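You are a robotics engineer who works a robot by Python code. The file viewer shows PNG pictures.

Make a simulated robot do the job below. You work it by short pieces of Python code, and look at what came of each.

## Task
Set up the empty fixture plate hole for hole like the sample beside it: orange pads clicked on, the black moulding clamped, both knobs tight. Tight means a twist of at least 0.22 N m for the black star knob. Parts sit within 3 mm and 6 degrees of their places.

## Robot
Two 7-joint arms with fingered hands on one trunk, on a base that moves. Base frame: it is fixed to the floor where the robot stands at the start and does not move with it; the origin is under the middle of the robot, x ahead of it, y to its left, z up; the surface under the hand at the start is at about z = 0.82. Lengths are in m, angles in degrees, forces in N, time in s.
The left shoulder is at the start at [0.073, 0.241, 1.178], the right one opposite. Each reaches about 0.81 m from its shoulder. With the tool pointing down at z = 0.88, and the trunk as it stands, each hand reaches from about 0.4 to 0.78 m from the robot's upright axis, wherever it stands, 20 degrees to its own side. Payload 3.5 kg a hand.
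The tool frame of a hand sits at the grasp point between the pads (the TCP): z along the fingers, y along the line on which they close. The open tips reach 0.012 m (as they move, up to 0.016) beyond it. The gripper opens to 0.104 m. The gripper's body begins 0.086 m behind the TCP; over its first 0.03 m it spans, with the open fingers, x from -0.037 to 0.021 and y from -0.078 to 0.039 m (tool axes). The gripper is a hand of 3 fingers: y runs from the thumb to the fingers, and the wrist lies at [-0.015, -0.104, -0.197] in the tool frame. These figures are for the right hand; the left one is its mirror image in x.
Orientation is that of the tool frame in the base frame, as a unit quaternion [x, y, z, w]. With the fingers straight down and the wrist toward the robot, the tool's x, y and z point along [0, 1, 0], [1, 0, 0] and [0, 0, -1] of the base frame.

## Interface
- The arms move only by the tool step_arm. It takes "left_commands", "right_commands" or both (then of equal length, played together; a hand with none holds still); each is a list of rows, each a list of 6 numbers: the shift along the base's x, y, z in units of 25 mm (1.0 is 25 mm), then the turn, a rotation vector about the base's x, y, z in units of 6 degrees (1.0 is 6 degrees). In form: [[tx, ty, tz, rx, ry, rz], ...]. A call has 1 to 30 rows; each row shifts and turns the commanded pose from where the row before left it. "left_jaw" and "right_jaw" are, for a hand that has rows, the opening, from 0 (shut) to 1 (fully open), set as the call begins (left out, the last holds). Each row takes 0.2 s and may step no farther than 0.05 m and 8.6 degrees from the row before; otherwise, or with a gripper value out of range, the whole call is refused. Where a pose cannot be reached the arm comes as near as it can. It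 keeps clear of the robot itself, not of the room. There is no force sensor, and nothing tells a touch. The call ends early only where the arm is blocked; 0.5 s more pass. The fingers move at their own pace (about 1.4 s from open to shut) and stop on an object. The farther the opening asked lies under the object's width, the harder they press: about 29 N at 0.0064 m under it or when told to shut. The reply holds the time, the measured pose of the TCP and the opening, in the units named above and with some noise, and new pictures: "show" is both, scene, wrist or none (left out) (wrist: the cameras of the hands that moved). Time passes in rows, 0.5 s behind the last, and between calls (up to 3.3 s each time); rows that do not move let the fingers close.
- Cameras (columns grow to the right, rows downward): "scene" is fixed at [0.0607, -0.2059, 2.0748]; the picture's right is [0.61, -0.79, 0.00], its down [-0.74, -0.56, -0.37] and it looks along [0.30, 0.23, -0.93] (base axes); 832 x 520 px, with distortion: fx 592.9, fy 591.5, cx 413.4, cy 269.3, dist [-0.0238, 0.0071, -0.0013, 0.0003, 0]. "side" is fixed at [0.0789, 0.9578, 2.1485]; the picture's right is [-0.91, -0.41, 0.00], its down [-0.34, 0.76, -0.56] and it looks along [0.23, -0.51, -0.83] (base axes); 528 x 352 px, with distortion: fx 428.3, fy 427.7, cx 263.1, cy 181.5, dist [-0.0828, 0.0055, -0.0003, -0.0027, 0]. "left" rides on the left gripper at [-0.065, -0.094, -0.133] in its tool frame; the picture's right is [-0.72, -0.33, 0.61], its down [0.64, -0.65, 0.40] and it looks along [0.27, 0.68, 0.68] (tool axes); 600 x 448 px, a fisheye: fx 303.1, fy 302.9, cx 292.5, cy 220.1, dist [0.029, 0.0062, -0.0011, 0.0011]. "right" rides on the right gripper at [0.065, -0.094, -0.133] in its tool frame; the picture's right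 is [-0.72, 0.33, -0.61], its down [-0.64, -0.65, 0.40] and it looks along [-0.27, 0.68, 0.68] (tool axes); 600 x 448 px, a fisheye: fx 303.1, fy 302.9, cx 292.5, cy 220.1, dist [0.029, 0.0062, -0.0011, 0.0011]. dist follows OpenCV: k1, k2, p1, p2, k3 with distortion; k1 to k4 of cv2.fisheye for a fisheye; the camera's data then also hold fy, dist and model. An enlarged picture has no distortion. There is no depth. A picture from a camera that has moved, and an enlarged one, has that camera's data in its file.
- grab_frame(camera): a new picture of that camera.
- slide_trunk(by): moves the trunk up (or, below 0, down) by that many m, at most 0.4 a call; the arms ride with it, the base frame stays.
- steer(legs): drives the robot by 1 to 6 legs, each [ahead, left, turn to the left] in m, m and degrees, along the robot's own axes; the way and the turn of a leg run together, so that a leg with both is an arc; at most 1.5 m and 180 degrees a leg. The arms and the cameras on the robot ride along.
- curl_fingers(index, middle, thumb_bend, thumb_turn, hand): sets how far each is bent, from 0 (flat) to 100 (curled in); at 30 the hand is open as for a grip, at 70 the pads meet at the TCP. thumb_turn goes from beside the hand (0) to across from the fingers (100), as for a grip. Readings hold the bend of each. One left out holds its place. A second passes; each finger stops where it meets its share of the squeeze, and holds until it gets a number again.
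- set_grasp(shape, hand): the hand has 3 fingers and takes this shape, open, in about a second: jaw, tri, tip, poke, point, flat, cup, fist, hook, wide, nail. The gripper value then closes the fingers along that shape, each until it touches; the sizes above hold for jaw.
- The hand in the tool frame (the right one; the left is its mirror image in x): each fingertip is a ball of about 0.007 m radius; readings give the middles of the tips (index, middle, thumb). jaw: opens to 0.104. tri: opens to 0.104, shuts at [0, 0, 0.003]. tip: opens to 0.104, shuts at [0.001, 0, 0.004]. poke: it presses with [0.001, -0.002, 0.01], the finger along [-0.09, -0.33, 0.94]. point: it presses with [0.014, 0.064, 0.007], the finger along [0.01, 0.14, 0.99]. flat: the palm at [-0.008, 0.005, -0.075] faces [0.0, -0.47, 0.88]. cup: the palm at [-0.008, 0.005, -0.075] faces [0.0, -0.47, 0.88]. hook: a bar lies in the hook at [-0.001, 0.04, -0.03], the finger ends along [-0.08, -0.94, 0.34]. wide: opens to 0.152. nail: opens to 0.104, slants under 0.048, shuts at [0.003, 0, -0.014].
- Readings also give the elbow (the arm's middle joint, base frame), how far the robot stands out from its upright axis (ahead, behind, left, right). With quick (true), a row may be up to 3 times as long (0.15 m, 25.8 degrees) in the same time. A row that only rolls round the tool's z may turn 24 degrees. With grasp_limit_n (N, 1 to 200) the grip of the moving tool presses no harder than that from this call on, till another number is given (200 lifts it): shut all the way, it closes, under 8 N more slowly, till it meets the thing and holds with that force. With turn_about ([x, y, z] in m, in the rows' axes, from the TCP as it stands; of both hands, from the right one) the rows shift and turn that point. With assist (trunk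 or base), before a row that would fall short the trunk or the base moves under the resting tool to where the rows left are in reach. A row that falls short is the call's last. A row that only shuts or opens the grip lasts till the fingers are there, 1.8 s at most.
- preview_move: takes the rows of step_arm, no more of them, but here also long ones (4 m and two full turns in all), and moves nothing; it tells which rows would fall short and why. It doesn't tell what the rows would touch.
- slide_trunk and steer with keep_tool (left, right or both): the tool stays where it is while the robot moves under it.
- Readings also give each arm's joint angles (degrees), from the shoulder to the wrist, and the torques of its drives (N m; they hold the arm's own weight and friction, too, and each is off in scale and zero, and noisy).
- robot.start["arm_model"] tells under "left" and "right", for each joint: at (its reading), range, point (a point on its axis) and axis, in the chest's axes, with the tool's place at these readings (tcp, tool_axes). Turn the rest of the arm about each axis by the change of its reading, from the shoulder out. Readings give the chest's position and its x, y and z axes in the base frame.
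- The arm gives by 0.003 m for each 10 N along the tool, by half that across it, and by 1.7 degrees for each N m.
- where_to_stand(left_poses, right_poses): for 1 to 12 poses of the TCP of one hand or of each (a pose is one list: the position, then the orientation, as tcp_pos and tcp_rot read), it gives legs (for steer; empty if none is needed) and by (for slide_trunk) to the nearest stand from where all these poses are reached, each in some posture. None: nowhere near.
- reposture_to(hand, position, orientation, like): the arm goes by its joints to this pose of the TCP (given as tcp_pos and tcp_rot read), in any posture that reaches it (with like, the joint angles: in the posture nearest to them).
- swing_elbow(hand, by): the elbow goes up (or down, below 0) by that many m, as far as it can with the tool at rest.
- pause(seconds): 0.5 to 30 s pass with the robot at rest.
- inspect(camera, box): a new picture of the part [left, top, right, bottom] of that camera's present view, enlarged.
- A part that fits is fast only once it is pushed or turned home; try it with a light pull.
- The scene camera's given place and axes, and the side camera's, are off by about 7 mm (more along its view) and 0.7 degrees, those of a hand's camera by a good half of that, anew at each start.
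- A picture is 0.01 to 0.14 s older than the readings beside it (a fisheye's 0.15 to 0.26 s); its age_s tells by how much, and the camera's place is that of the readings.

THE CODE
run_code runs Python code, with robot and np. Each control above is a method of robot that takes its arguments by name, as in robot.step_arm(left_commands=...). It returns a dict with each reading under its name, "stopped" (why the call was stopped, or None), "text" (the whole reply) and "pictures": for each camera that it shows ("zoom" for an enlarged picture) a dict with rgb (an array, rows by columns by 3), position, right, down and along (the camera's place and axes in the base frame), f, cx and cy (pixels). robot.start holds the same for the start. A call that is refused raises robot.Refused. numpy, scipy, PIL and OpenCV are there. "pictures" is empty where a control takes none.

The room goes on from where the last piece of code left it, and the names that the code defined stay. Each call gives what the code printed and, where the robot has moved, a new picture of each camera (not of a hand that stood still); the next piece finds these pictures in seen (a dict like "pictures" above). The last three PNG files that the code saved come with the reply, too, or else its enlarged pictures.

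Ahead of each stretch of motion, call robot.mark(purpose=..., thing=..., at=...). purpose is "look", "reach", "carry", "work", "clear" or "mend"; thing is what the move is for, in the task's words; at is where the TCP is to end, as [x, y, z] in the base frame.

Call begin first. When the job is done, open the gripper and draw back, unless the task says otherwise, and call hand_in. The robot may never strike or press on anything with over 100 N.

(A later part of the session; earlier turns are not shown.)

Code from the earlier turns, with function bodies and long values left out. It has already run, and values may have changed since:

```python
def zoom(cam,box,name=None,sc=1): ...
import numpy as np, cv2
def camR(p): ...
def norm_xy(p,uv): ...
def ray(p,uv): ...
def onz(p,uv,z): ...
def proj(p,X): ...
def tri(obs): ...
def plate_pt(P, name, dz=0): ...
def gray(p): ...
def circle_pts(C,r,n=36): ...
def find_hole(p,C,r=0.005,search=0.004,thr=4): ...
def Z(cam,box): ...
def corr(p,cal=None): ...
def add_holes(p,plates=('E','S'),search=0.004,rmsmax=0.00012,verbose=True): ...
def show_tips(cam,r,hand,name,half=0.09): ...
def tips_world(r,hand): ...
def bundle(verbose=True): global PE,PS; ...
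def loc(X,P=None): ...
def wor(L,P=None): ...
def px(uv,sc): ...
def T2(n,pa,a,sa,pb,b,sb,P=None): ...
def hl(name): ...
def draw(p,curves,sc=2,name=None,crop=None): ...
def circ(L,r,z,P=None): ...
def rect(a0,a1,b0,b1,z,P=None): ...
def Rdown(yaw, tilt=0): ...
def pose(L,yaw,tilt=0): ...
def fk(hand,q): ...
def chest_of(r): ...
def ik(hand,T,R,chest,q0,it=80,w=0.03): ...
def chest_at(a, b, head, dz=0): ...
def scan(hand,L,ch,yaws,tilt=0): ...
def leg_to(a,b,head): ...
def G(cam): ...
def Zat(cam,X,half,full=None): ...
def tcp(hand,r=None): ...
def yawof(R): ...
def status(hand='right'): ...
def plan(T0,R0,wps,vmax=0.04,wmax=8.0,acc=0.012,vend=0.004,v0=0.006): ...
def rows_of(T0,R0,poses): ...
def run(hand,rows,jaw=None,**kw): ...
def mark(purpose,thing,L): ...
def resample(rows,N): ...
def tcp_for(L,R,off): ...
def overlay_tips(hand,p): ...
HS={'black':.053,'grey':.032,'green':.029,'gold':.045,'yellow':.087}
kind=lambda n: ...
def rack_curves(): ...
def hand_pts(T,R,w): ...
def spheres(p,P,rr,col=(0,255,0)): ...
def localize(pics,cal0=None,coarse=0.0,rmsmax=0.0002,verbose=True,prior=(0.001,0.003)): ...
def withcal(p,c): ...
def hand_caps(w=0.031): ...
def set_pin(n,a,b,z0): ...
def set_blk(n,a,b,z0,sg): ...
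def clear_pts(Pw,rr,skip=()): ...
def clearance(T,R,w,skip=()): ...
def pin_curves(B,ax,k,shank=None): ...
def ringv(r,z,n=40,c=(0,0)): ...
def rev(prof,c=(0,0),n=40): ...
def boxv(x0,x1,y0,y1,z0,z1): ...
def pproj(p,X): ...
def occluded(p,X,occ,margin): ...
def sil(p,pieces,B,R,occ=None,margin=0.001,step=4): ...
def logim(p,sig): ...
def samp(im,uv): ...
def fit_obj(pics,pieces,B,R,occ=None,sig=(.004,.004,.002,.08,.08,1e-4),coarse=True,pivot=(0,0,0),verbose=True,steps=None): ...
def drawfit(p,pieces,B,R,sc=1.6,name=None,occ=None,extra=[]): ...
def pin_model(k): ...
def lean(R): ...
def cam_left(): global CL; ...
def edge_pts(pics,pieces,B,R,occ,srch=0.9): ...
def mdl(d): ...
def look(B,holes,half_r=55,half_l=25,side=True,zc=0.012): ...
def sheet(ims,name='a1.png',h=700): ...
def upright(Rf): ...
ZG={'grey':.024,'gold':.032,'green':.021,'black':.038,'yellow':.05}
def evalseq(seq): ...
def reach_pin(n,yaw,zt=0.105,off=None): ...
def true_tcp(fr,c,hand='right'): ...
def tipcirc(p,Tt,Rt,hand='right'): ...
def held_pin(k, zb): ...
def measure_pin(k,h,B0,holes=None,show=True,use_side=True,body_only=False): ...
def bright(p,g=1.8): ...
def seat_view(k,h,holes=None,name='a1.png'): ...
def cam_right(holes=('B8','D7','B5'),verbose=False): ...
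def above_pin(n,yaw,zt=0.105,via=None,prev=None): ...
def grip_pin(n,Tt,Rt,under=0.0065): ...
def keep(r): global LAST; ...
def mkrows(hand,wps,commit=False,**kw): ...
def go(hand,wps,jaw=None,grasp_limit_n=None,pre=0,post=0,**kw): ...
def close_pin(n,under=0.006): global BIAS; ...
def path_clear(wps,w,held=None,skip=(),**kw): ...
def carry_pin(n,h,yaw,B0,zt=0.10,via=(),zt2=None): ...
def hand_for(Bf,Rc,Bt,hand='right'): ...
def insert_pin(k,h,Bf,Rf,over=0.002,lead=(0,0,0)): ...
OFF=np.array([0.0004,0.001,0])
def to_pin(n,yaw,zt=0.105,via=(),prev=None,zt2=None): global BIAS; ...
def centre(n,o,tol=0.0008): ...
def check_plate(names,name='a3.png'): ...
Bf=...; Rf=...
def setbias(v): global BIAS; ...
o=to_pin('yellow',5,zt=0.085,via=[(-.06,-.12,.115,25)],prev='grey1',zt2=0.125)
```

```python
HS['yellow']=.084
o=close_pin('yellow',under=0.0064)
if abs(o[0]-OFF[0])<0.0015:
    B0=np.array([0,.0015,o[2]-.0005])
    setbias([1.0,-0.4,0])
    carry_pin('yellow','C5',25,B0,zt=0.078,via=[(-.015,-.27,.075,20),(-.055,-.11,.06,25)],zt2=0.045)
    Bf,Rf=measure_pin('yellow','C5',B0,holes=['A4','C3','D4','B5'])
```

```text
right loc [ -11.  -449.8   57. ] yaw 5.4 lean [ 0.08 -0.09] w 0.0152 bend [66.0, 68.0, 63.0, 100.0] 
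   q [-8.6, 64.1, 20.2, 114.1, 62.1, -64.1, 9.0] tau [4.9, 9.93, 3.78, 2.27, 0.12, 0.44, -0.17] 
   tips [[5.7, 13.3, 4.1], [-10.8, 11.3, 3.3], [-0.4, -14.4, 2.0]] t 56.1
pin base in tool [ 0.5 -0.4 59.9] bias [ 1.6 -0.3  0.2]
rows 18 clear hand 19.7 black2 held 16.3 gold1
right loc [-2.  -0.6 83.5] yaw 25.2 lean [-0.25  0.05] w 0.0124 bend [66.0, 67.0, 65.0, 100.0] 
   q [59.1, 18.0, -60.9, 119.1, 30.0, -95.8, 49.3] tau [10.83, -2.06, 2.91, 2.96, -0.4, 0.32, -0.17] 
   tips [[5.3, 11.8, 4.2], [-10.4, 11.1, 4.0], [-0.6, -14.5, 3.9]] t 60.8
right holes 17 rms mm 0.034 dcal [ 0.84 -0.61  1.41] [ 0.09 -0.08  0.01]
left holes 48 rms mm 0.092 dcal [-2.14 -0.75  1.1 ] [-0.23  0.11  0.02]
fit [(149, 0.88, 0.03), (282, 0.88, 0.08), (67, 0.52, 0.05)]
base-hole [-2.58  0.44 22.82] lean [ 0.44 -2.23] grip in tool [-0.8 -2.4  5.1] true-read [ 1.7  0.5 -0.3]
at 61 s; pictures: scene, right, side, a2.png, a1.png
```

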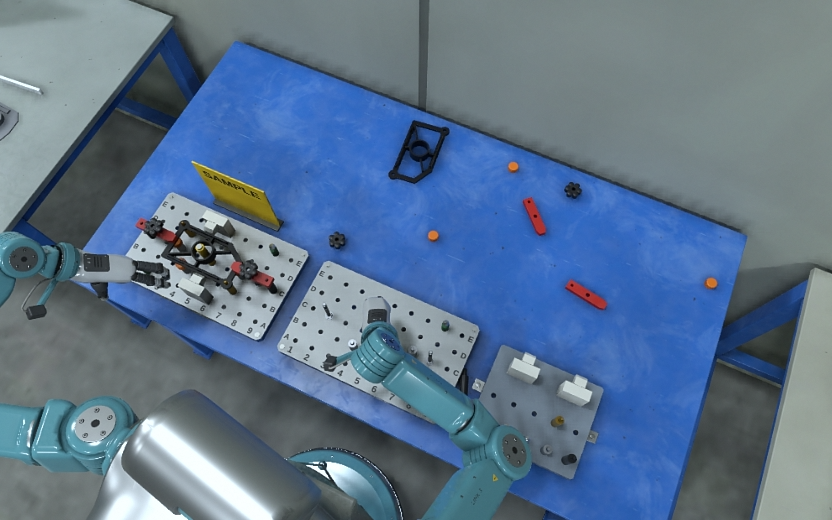

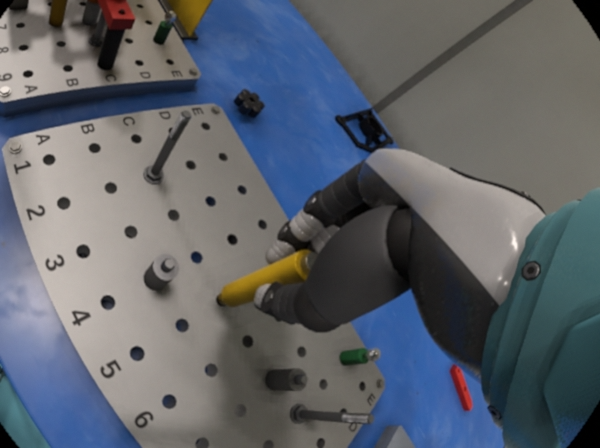

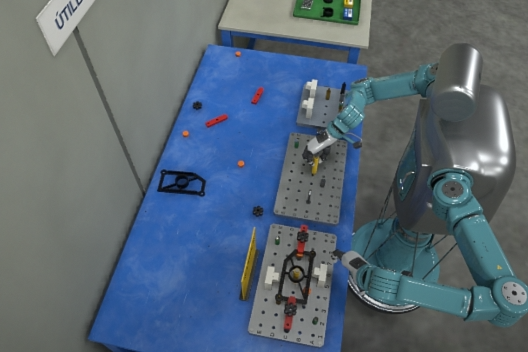

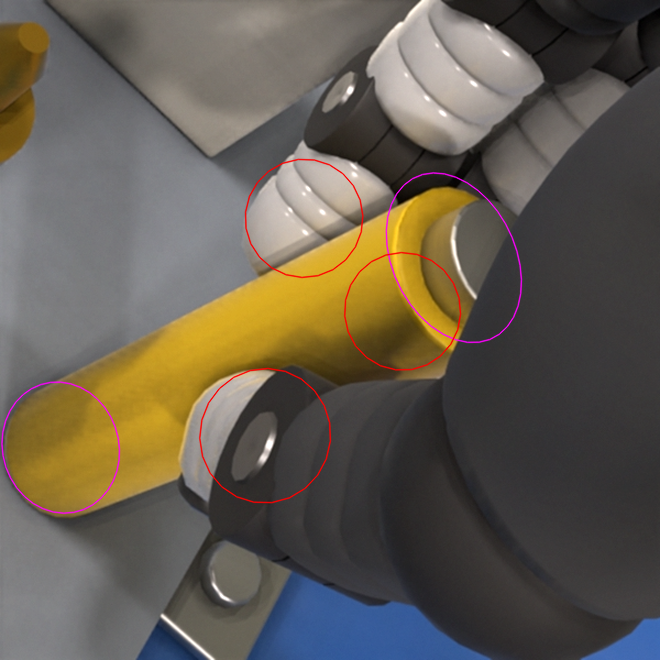

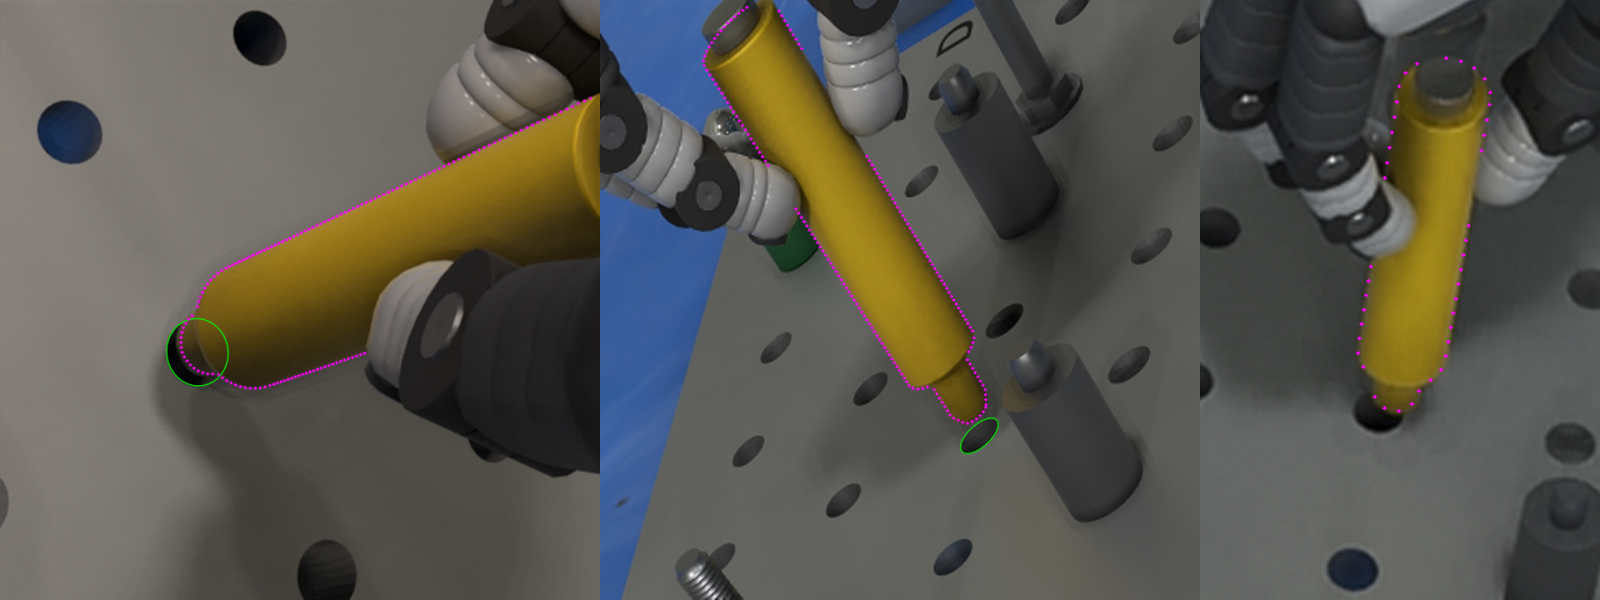

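```python
insert_pin('yellow','C5',Bf,Rf)
seat_view('yellow','C5',holes=['A4','C3','D4','B5'])
```

```text
right loc [-0.4  1.7 59.4] yaw 25.3 lean [ 0.33 -2.16] w 0.0128 bend [66.0, 67.0, 64.0, 100.0] 
   q [57.9, 17.4, -63.9, 116.7, 26.4, -94.3, 48.9] tau [9.88, -2.82, 2.31, 2.35, -0.16, 0.25, -0.22] 
   tips [[5.3, 11.8, 4.2], [-10.4, 11.1, 4.0], [-0.6, -14.5, 3.9]] t 62.7
left holes 44 rms mm 0.091 dcal [-2.14 -0.78  1.06] [-0.23  0.12  0.02]
right holes 15 rms mm 0.021 dcal [ 0.84 -0.35  0.51] [ 0.08 -0.04 -0.03]
true [ 0.7  1.9 59.7] true-read [1.  0.2 0.3]
at 63 s; pictures: scene, right, side, a1.png
```

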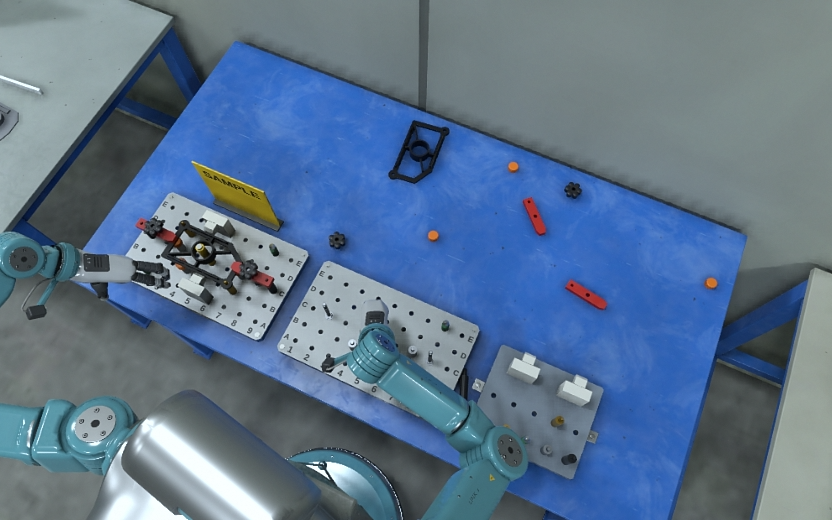

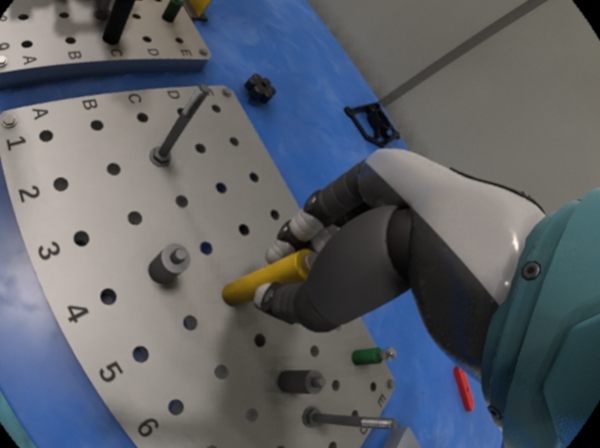

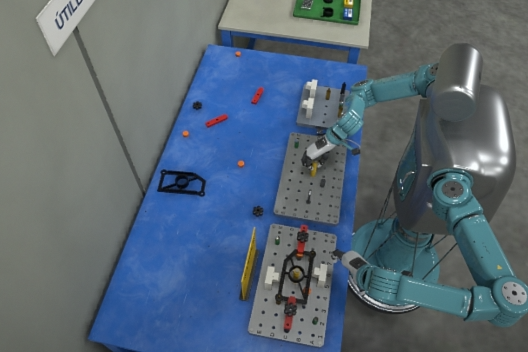

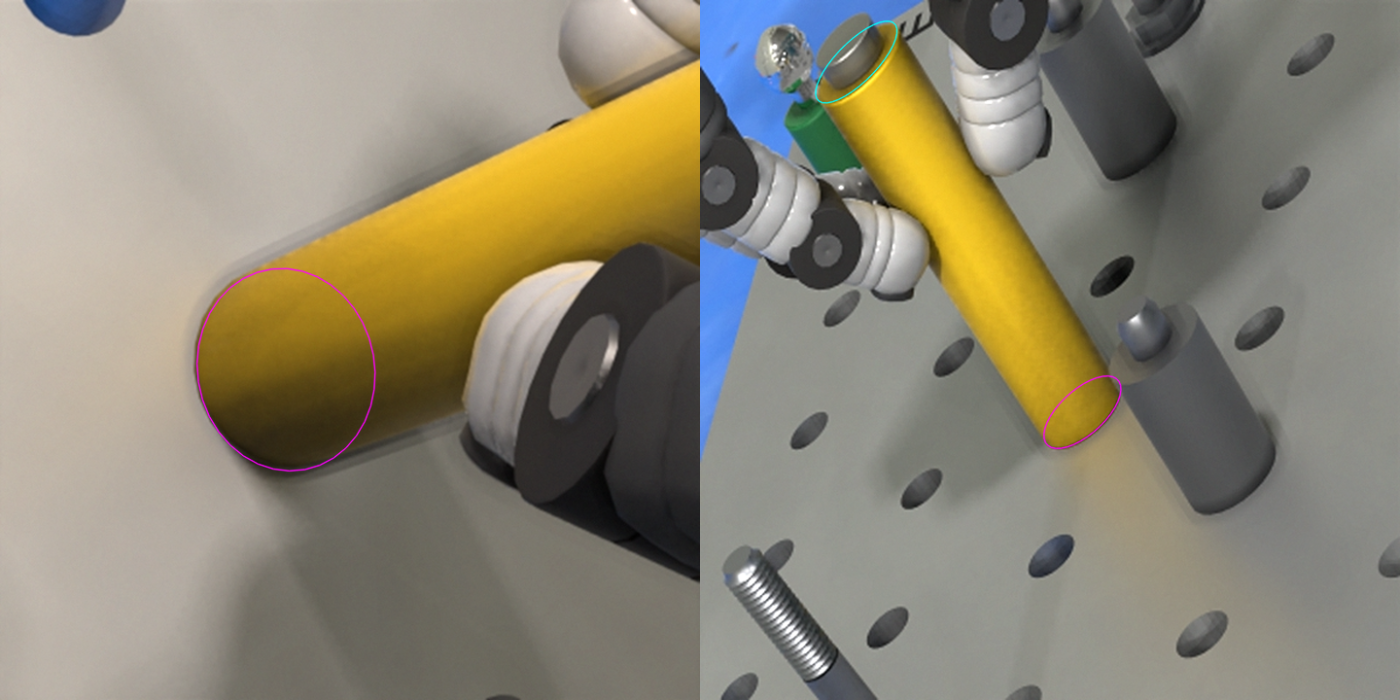

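```python
set_pin('yellow',0,0,0)
setbias([0.2,-0.6,0.3])
o=to_pin('gold1',65,zt=0.128,prev='yellow',zt2=0.10)
```

```text
rows 17 clear hand 19.8 blk2 held 1000.0 None
right loc [ -11.7 -404.8   33. ] yaw 65.0 lean [-0.15 -0.07] w 0.0257 bend [60.0, 60.0, 62.0, 100.0] 
   q [30.8, 74.2, -28.4, 92.0, 107.9, -66.3, -63.8] tau [7.01, 11.58, 3.93, 1.63, 0.71, 0.07, -0.07] 
   tips [[6.9, 19.7, 3.6], [-11.1, 20.9, 4.3], [-1.3, -20.7, 3.0]] t 67.8
right holes 56 rms mm 0.037 dcal [-0.52  1.18  0.95] [0.07 0.01 0.09]
pin-OFF in tool [-1.5 -0.3 -0.4] true-cmd [-1.1  0.4 -0.1] read-cmd [-1.4  0.7  1.3]
at 68 s; pictures: scene, right, side, a1.png
```

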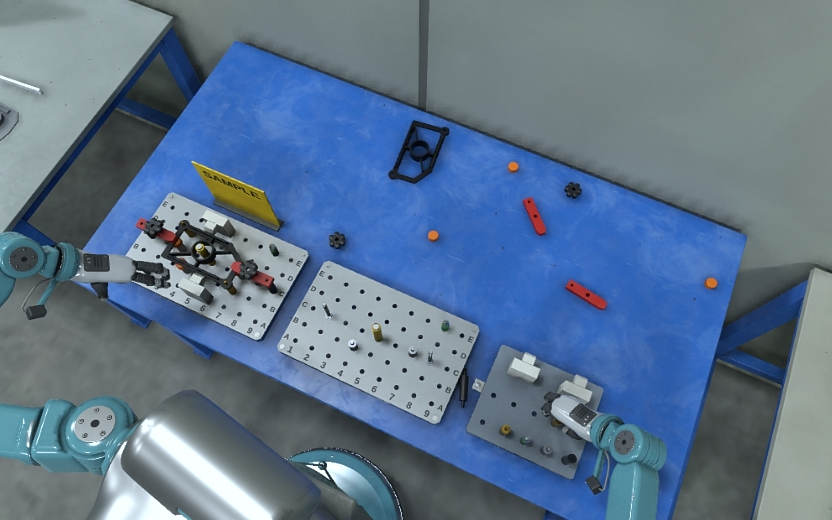

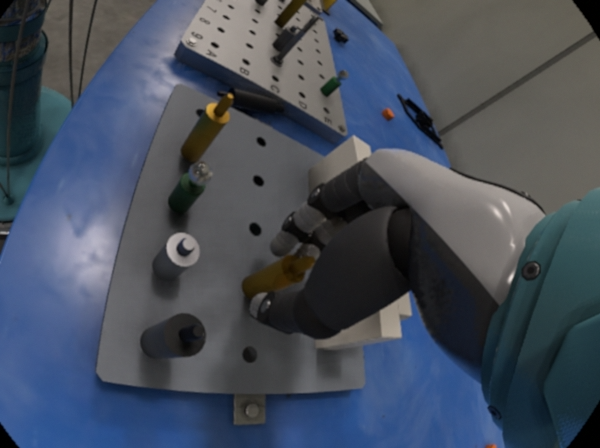

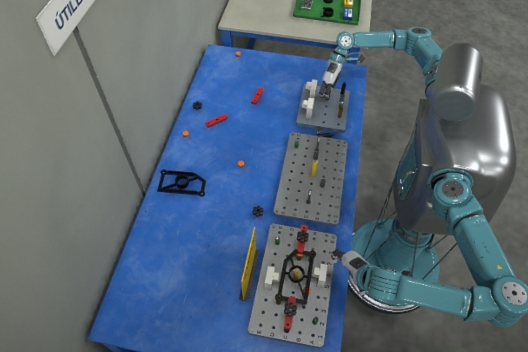

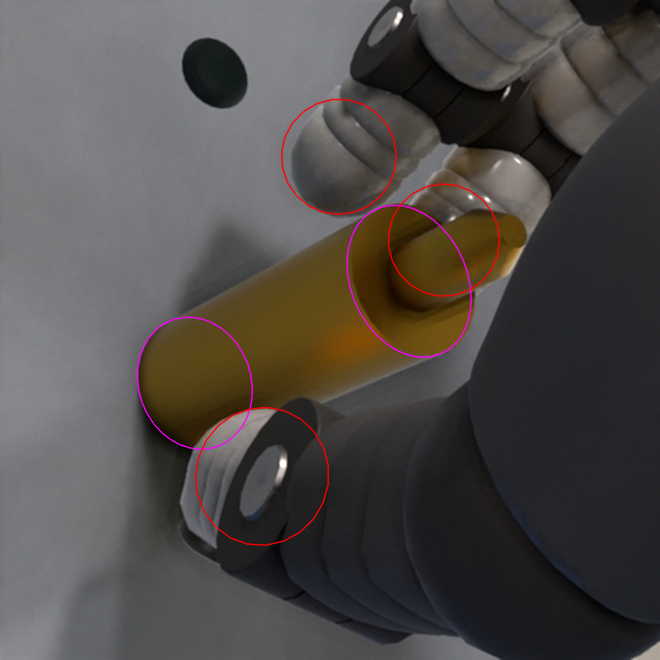

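```python
centre('gold1',o*[0.8,1,1])
o=close_pin('gold1',under=0.0058)
if abs(o[0]-OFF[0])<0.0015:
    B0=np.array([0,.001,o[2]])
    setbias([0,-0.5,0])
    carry_pin('gold1','B7',85,B0,zt=0.03,via=[(-.015,-.26,.035,80),(-.052,-.16,.03,85)],zt2=0.022)
    Bf,Rf=measure_pin('gold','B7',B0,holes=['A7','A5','B5','A8'],use_side=False)
```

```text
centred
right loc [ -10.4 -405.9   33.1] yaw 65.0 lean [-0.15 -0.07] w 0.0138 bend [65.0, 68.0, 66.0, 100.0] 
   q [31.2, 73.9, -28.5, 91.6, 107.7, -66.7, -63.9] tau [7.48, 10.25, 3.86, 1.61, 0.77, 0.11, -0.14] 
   tips [[6.2, 13.8, 3.2], [-11.8, 11.0, 2.2], [-0.7, -11.0, 2.3]] t 69.3
pin base in tool [-0.1  1.3 34.5] bias [-1.2  0.2  0.8]
rows 13 clear hand 18.4 blk2 held 21.5 grey2
right loc [-40.6 -80.8  58.9] yaw 85.4 lean [0. 0.] w 0.0132 bend [65.0, 68.0, 65.0, 100.0] 
   q [52.2, 36.7, -48.6, 115.6, 75.4, -77.9, -24.5] tau [10.47, 1.54, 3.48, 2.84, 0.56, 0.49, -0.2] 
   tips [[6.2, 13.8, 3.2], [-11.8, 11.0, 2.2], [1.6, -13.1, 1.6]] t 72.5
right holes 14 rms mm 0.043 dcal [-0.46  0.61 -0.04] [ 0.08 -0.15 -0.06]
left holes 45 rms mm 0.098 dcal [-2.02 -1.13  1.  ] [-0.24  0.12  0.04]
fit [(88, 0.65, -0.0), (119, 0.84, 0.06)]
base-hole [-0.52 -0.44 24.79] lean [1.24 2.55] grip in tool [-1.1  2.3  3. ] true-read [-0.5 -0.5 -0.7]
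at 73 s; pictures: scene, right, side, a2.png, a1.png
```

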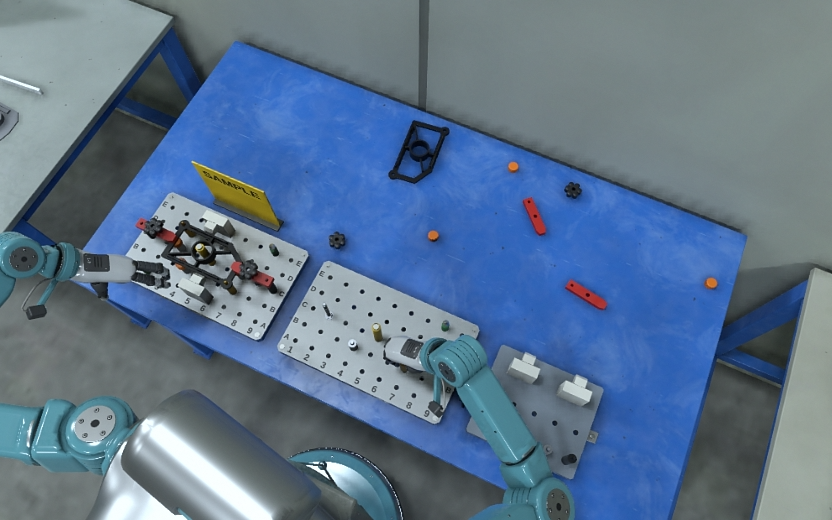

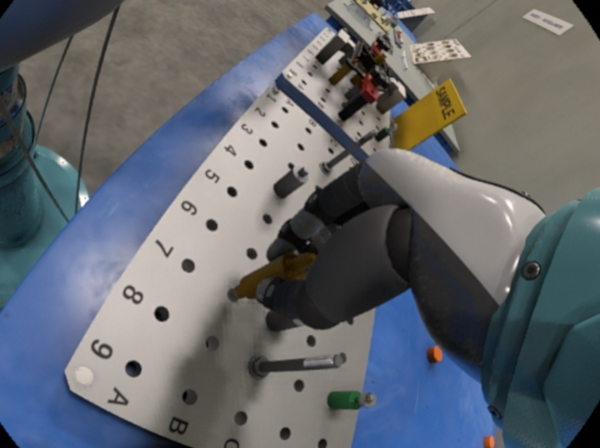

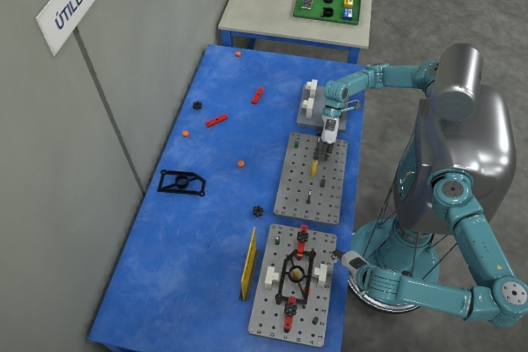

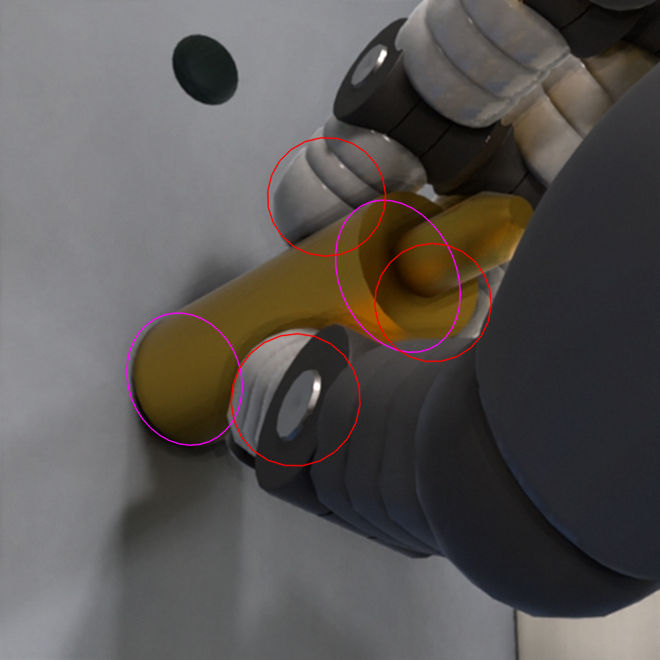

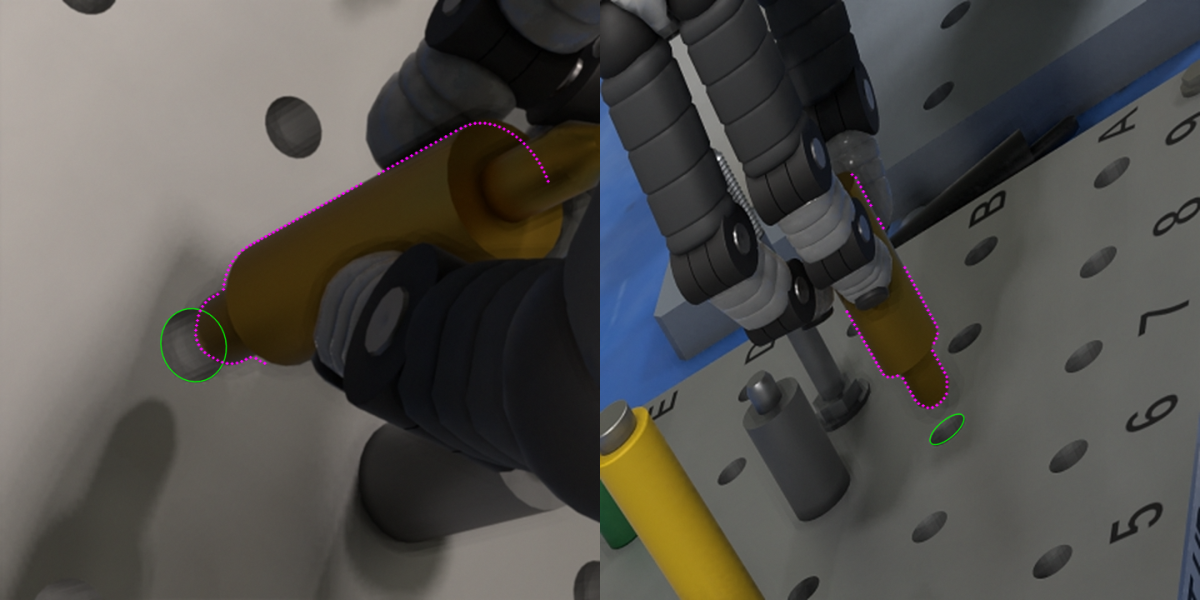

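```python
insert_pin('gold','B7',Bf,Rf)
seat_view('gold','B7',holes=['A7','A5','B5','A8'])
```

```text
right loc [-40.4 -81.2  34. ] yaw 85.1 lean [1.4  2.33] w 0.0123 bend [65.0, 68.0, 66.0, 100.0] 
   q [47.5, 38.2, -48.6, 115.1, 73.5, -72.6, -28.3] tau [9.23, 2.21, 2.19, 2.65, 0.09, 0.38, -0.25] 
   tips [[6.3, 12.2, 4.1], [-10.6, 11.1, 3.3], [0.0, -11.9, 2.7]] t 74.8
left holes 44 rms mm 0.094 dcal [-2.12 -0.7   0.99] [-0.23  0.11  0.02]
right holes 10 rms mm 0.027 dcal [0.66 0.21 0.3 ] [-0.03  0.03 -0.05]
true [-39.6 -81.   34.2] true-read [0.8 0.2 0.2]
at 75 s; pictures: scene, right, side, a1.png
```

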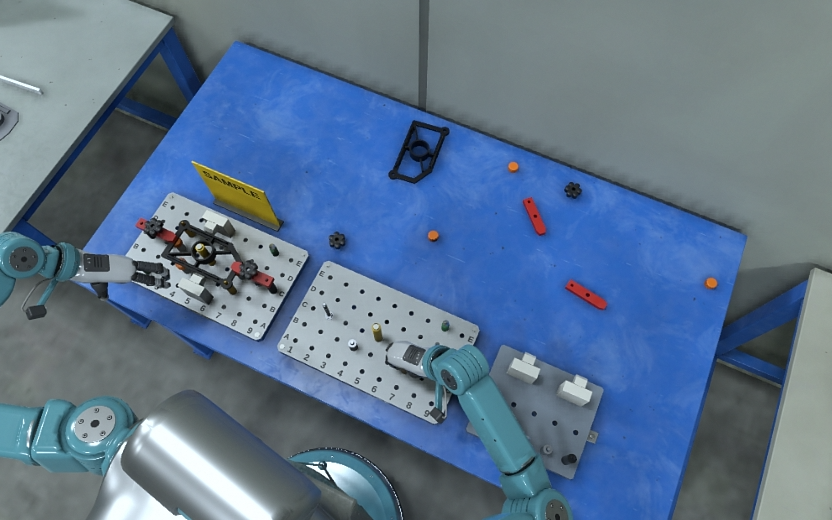

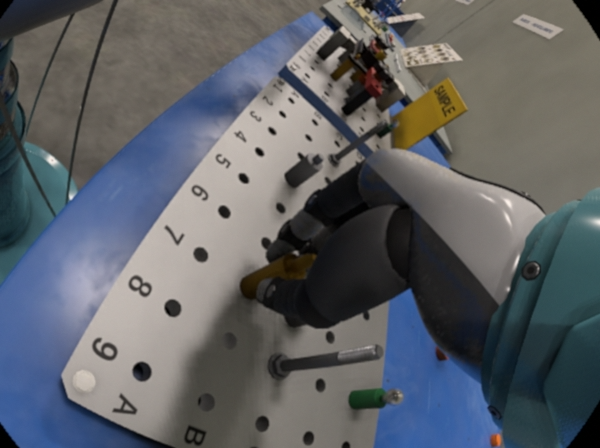

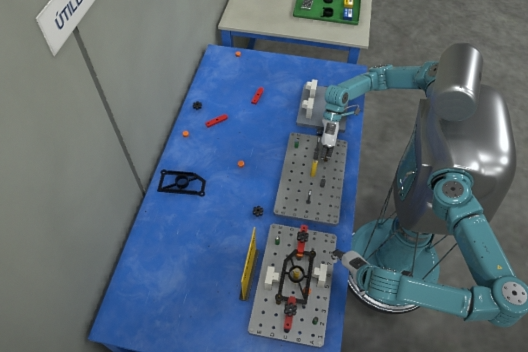

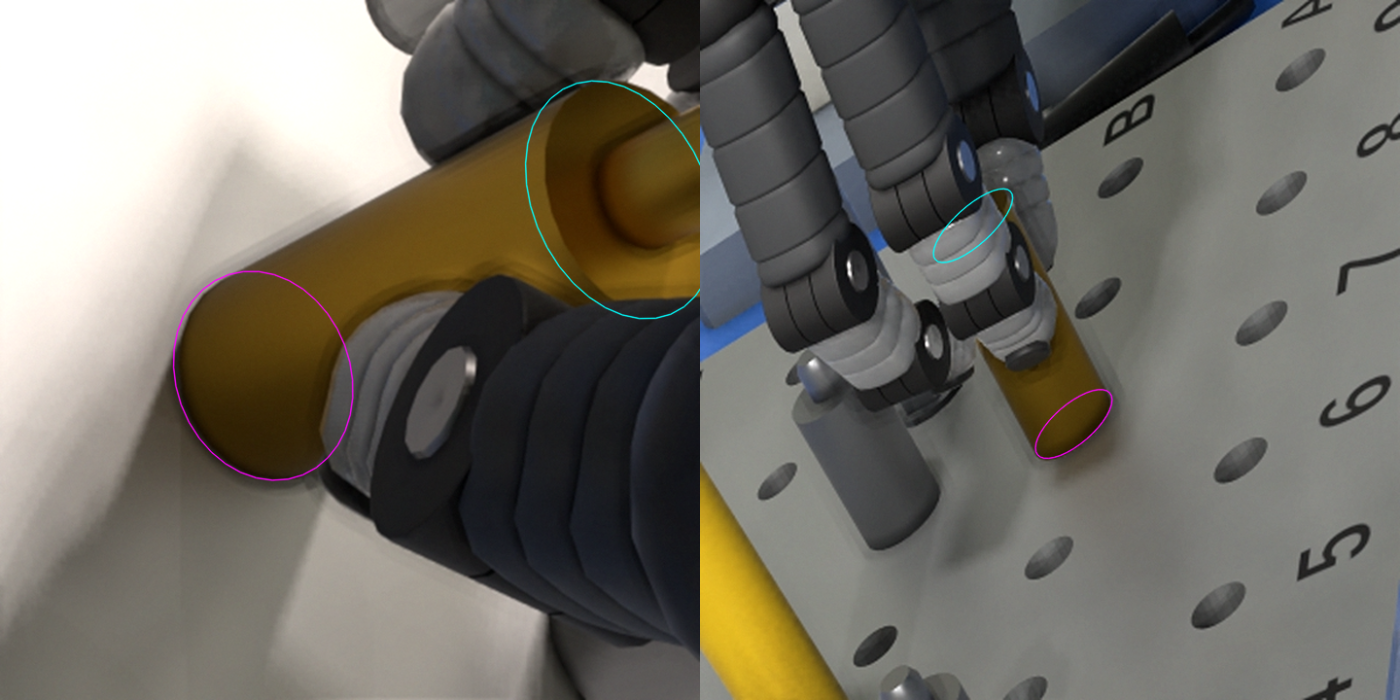

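```python
set_pin('gold1',*hl('B7')[:2],0)
setbias([0.5,0,0.3])
o=to_pin('grey3',18,zt=0.10,prev='gold1',zt2=0.10)
check_plate([('gold','B7'),('grey','B4'),('yellow','C5')])
```

```text
rows 15 clear hand 16.7 grey2 held 1000.0 None
right loc [ -71.7 -406.7   24.3] yaw 18.4 lean [-0.09  0.08] w 0.0262 bend [59.0, 59.0, 60.0, 100.0] 
   q [27.0, 103.6, -53.3, 124.4, 61.2, -19.0, 27.4] tau [4.58, 10.97, 3.14, 1.13, 0.06, 0.3, -0.14] 
   tips [[6.5, 21.3, 3.4], [-11.6, 20.8, 4.1], [0.7, -21.5, 3.4]] t 79.3
right holes 20 rms mm 0.042 dcal [ 0.09 -1.14  0.56] [-0.02 -0.07  0.08]
pin-OFF in tool [-0.   0.1  0.3] true-cmd [ 0.4 -0.   0.6] read-cmd [-0.4 -1.   0.6]
left holes 44 rms mm 0.093 dcal [-2.13 -0.78  1.05] [-0.23  0.11  0.02]
at 79 s; pictures: scene, right, side, a1.png, a3.png
```

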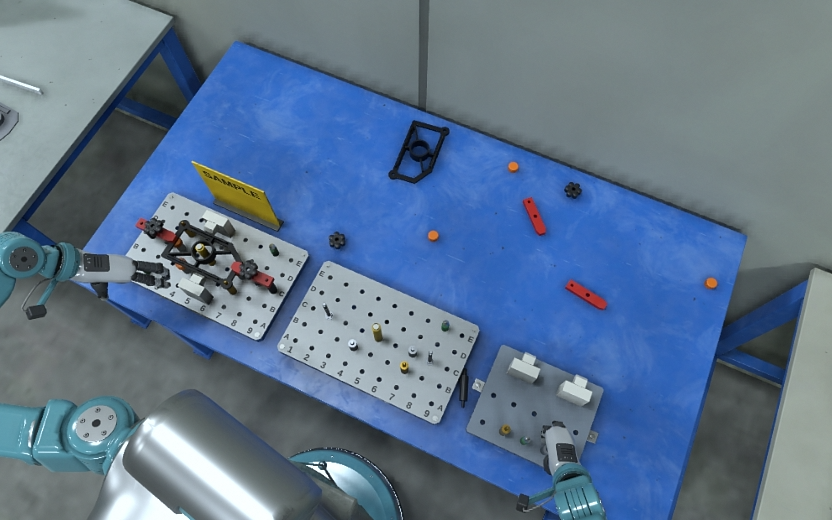

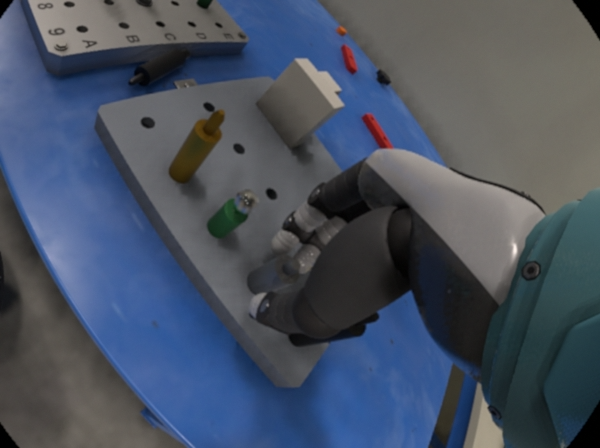

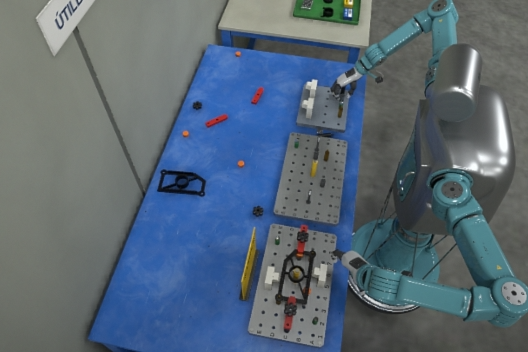

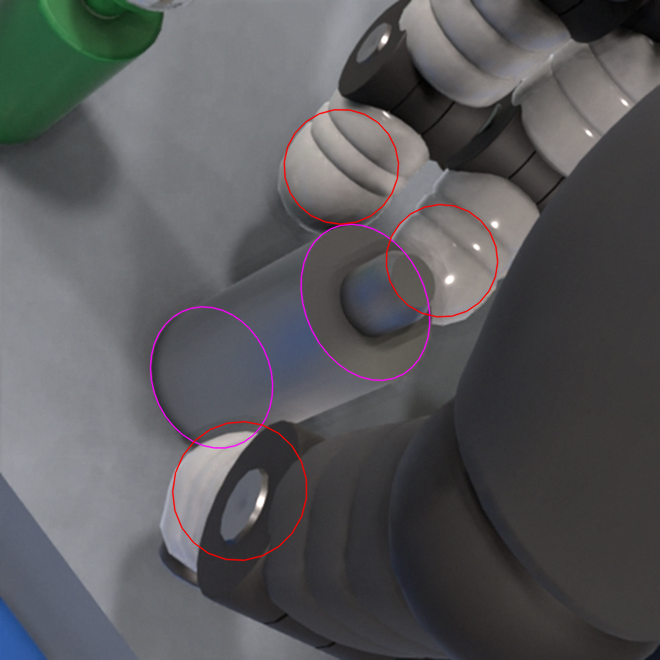

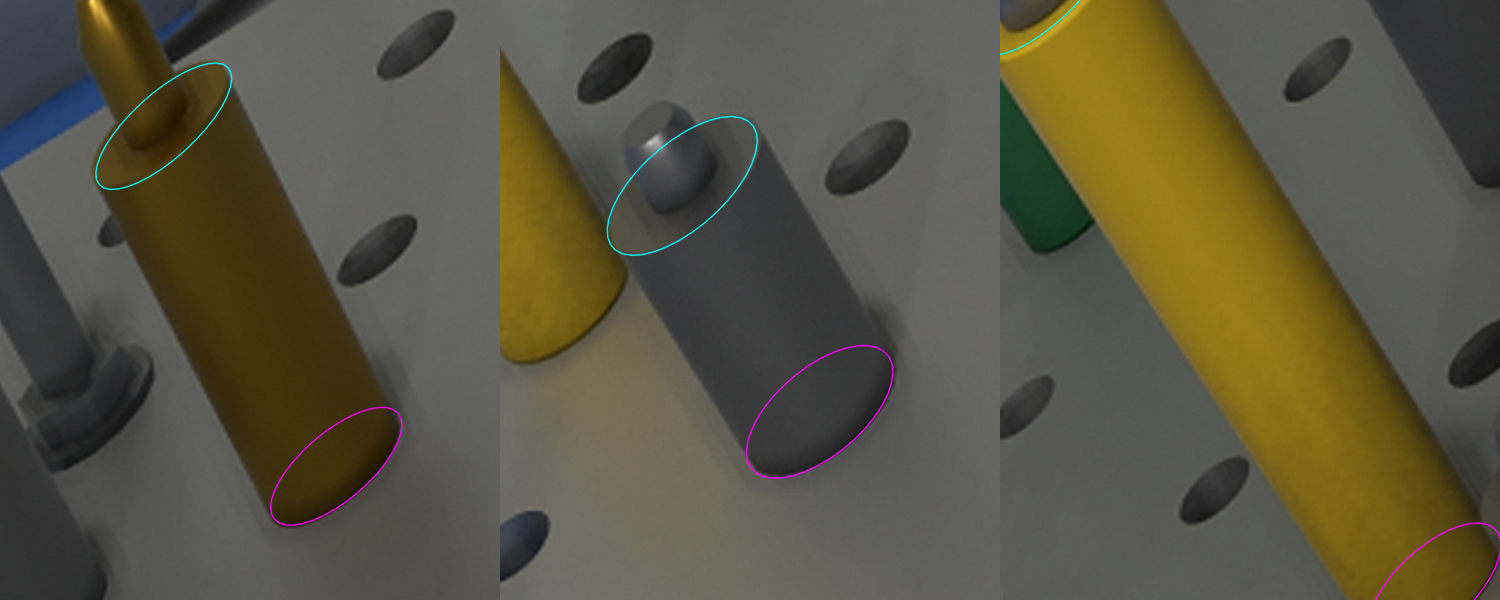

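```python
o=close_pin('grey3',under=0.0058)
if abs(o[0]-OFF[0])<0.0015:
    B0=np.array([0,.001,o[2]+.0005])
    setbias([0.5,0,0])
    carry_pin('grey3','C3',5,B0,zt=0.075,via=[(-.03,-.12,.10,10)],zt2=0.105)
    Bf,Rf=measure_pin('grey','C3',B0,holes=['A2','B2','D1','A3'])
```

```text
right loc [ -71.6 -406.5   24.5] yaw 18.4 lean [-0.09  0.08] w 0.0131 bend [65.0, 67.0, 65.0, 100.0] 
   q [27.0, 103.6, -53.3, 124.4, 61.2, -19.0, 27.4] tau [4.14, 10.74, 2.79, 0.84, 0.13, 0.32, -0.17] 
   tips [[5.6, 14.1, 4.5], [-10.6, 12.5, 3.2], [-0.4, -11.2, 1.5]] t 80.4
pin base in tool [ 0.4  1.1 26.4] bias [ 0.5 -0.   0.7]
rows 21 clear hand 21.0 green2 held 13.3 yellow
right loc [-1.5 78.5 51.9] yaw 5.5 lean [-0.08  0.09] w 0.0132 bend [65.0, 67.0, 65.0, 100.0] 
   q [82.0, 3.0, -91.6, 101.6, 36.4, -92.7, 92.2] tau [12.1, -2.94, 3.66, 1.84, -0.74, -0.05, -0.11] 
   tips [[5.6, 14.1, 4.5], [-10.6, 12.5, 3.2], [-0.3, -12.8, 3.2]] t 85.2
right holes 14 rms mm 0.019 dcal [ 0.67 -2.15  2.53] [-0.03  0.08 -0.14]
left holes 36 rms mm 0.086 dcal [-2.02 -0.68  1.13] [-0.23  0.11  0.02]
fit [(84, 0.7, 0.0), (129, 0.75, -0.06), (34, 0.47, 0.21)]
base-hole [ 0.96 -0.93 24.96] lean [ 1.35 -0.61] grip in tool [ 0.1 -0.3  3.8] true-read [ 3.4  0.2 -0.3]
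at 85 s; pictures: scene, right, side, a2.png, a1.png
```

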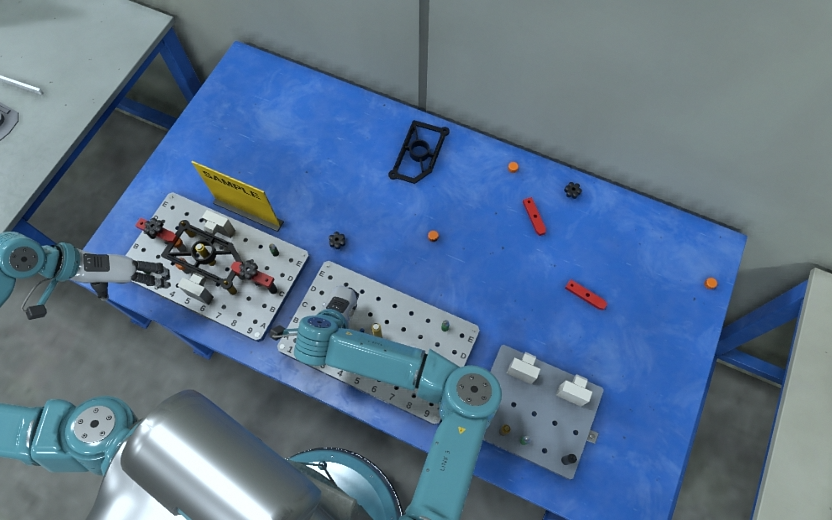

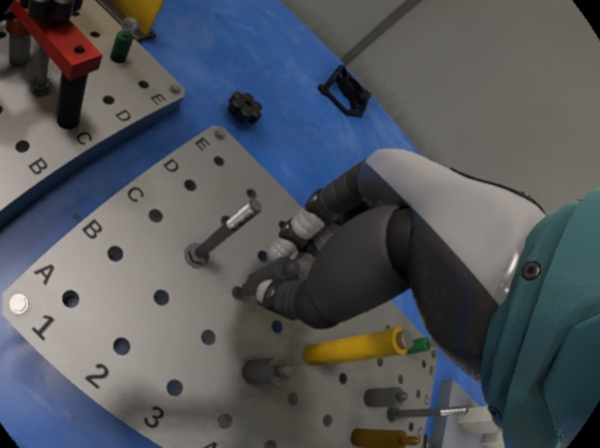

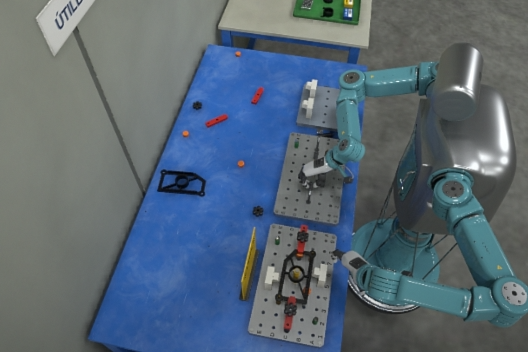

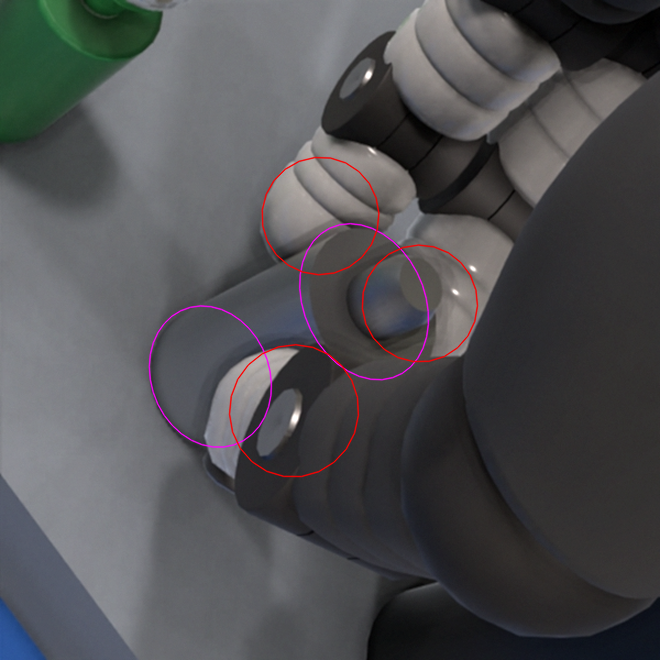

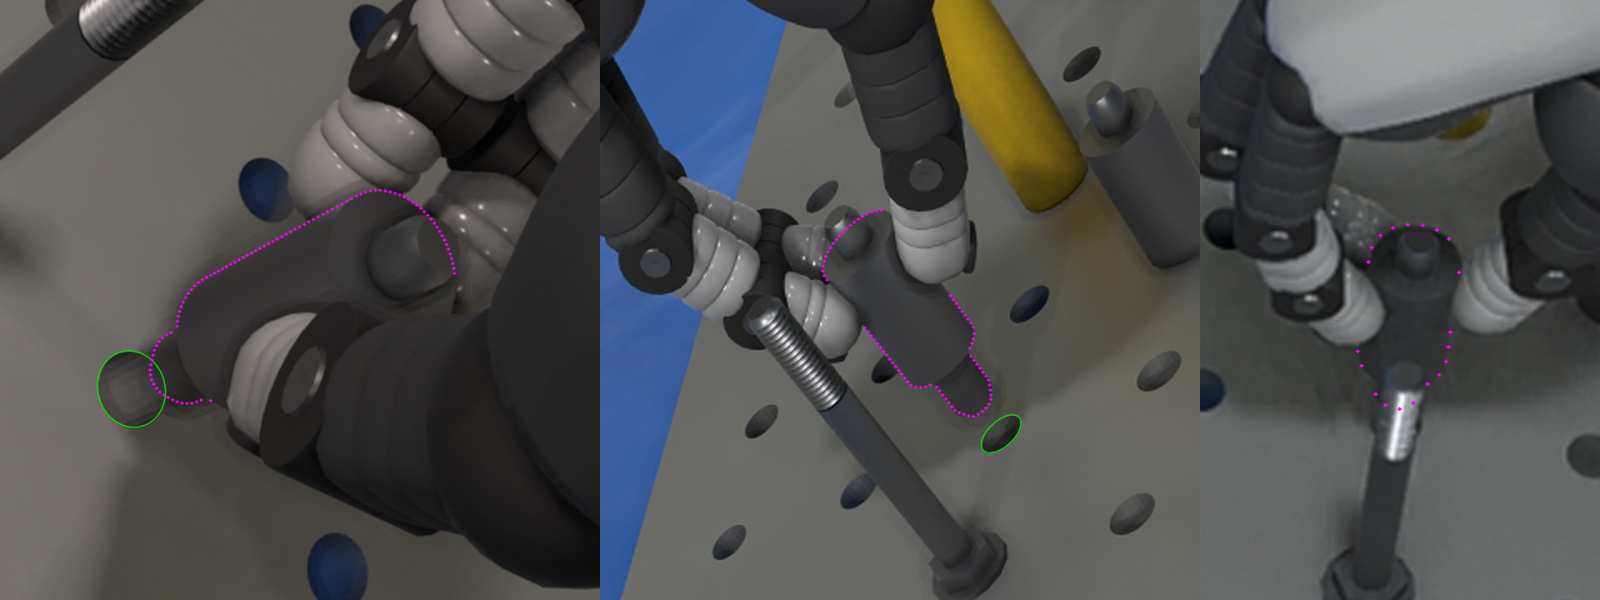

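```python
keep(robot.pause(seconds=0.5));status()
Bf,Rf=measure_pin('grey','C3',B0,holes=['A2','B2','D1','A3'],show=False)
insert_pin('grey','C3',Bf,Rf)
seat_view('grey','C3',holes=['A2','B2','D1','A3'])
```

```text
right loc [-1.6 78.6 52.1] yaw 5.5 lean [-0.08  0.09] w 0.0132 bend [65.0, 67.0, 65.0, 100.0] 
   q [82.0, 3.0, -91.6, 101.7, 36.4, -92.7, 92.2] tau [12.68, -2.98, 3.66, 1.59, -0.71, -0.07, -0.2] 
   tips [[5.6, 14.1, 4.5], [-10.6, 12.5, 3.2], [-0.3, -12.8, 3.2]] t 85.8
right holes 14 rms mm 0.021 dcal [ 0.65 -1.8   2.83] [ 0.02  0.01 -0.06]
left holes 36 rms mm 0.092 dcal [-2.04 -0.75  1.03] [-0.23  0.1   0.02]
fit [(82, 0.68, -0.01), (126, 0.72, -0.05), (32, 0.53, 0.06)]
base-hole [ 0.71 -0.91 24.59] lean [ 1.46 -0.74] grip in tool [-0.  -0.5  3.9] true-read [ 3.4  0.2 -0.7]
right loc [-3.4 80.9 26.9] yaw 5.5 lean [ 1.42 -0.74] w 0.0133 bend [65.0, 67.0, 65.0, 100.0] 
   q [80.6, 1.9, -95.4, 99.9, 33.1, -91.1, 94.3] tau [10.5, -3.95, 2.81, 1.63, -0.38, 0.12, -0.08] 
   tips [[5.6, 14.1, 4.5], [-10.6, 12.5, 3.2], [-0.2, -11.2, 3.1]] t 87.4
left holes 35 rms mm 0.099 dcal [-2.13 -0.57  1.21] [-0.23  0.12  0.01]
right holes 9 rms mm 0.016 dcal [ 3.05 -1.01  1.15] [-0.05  0.03 -0.13]
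true [-0.8 79.  28.6] true-read [ 2.5 -1.8  1.6]
at 87 s; pictures: scene, right, side, a1.png
```

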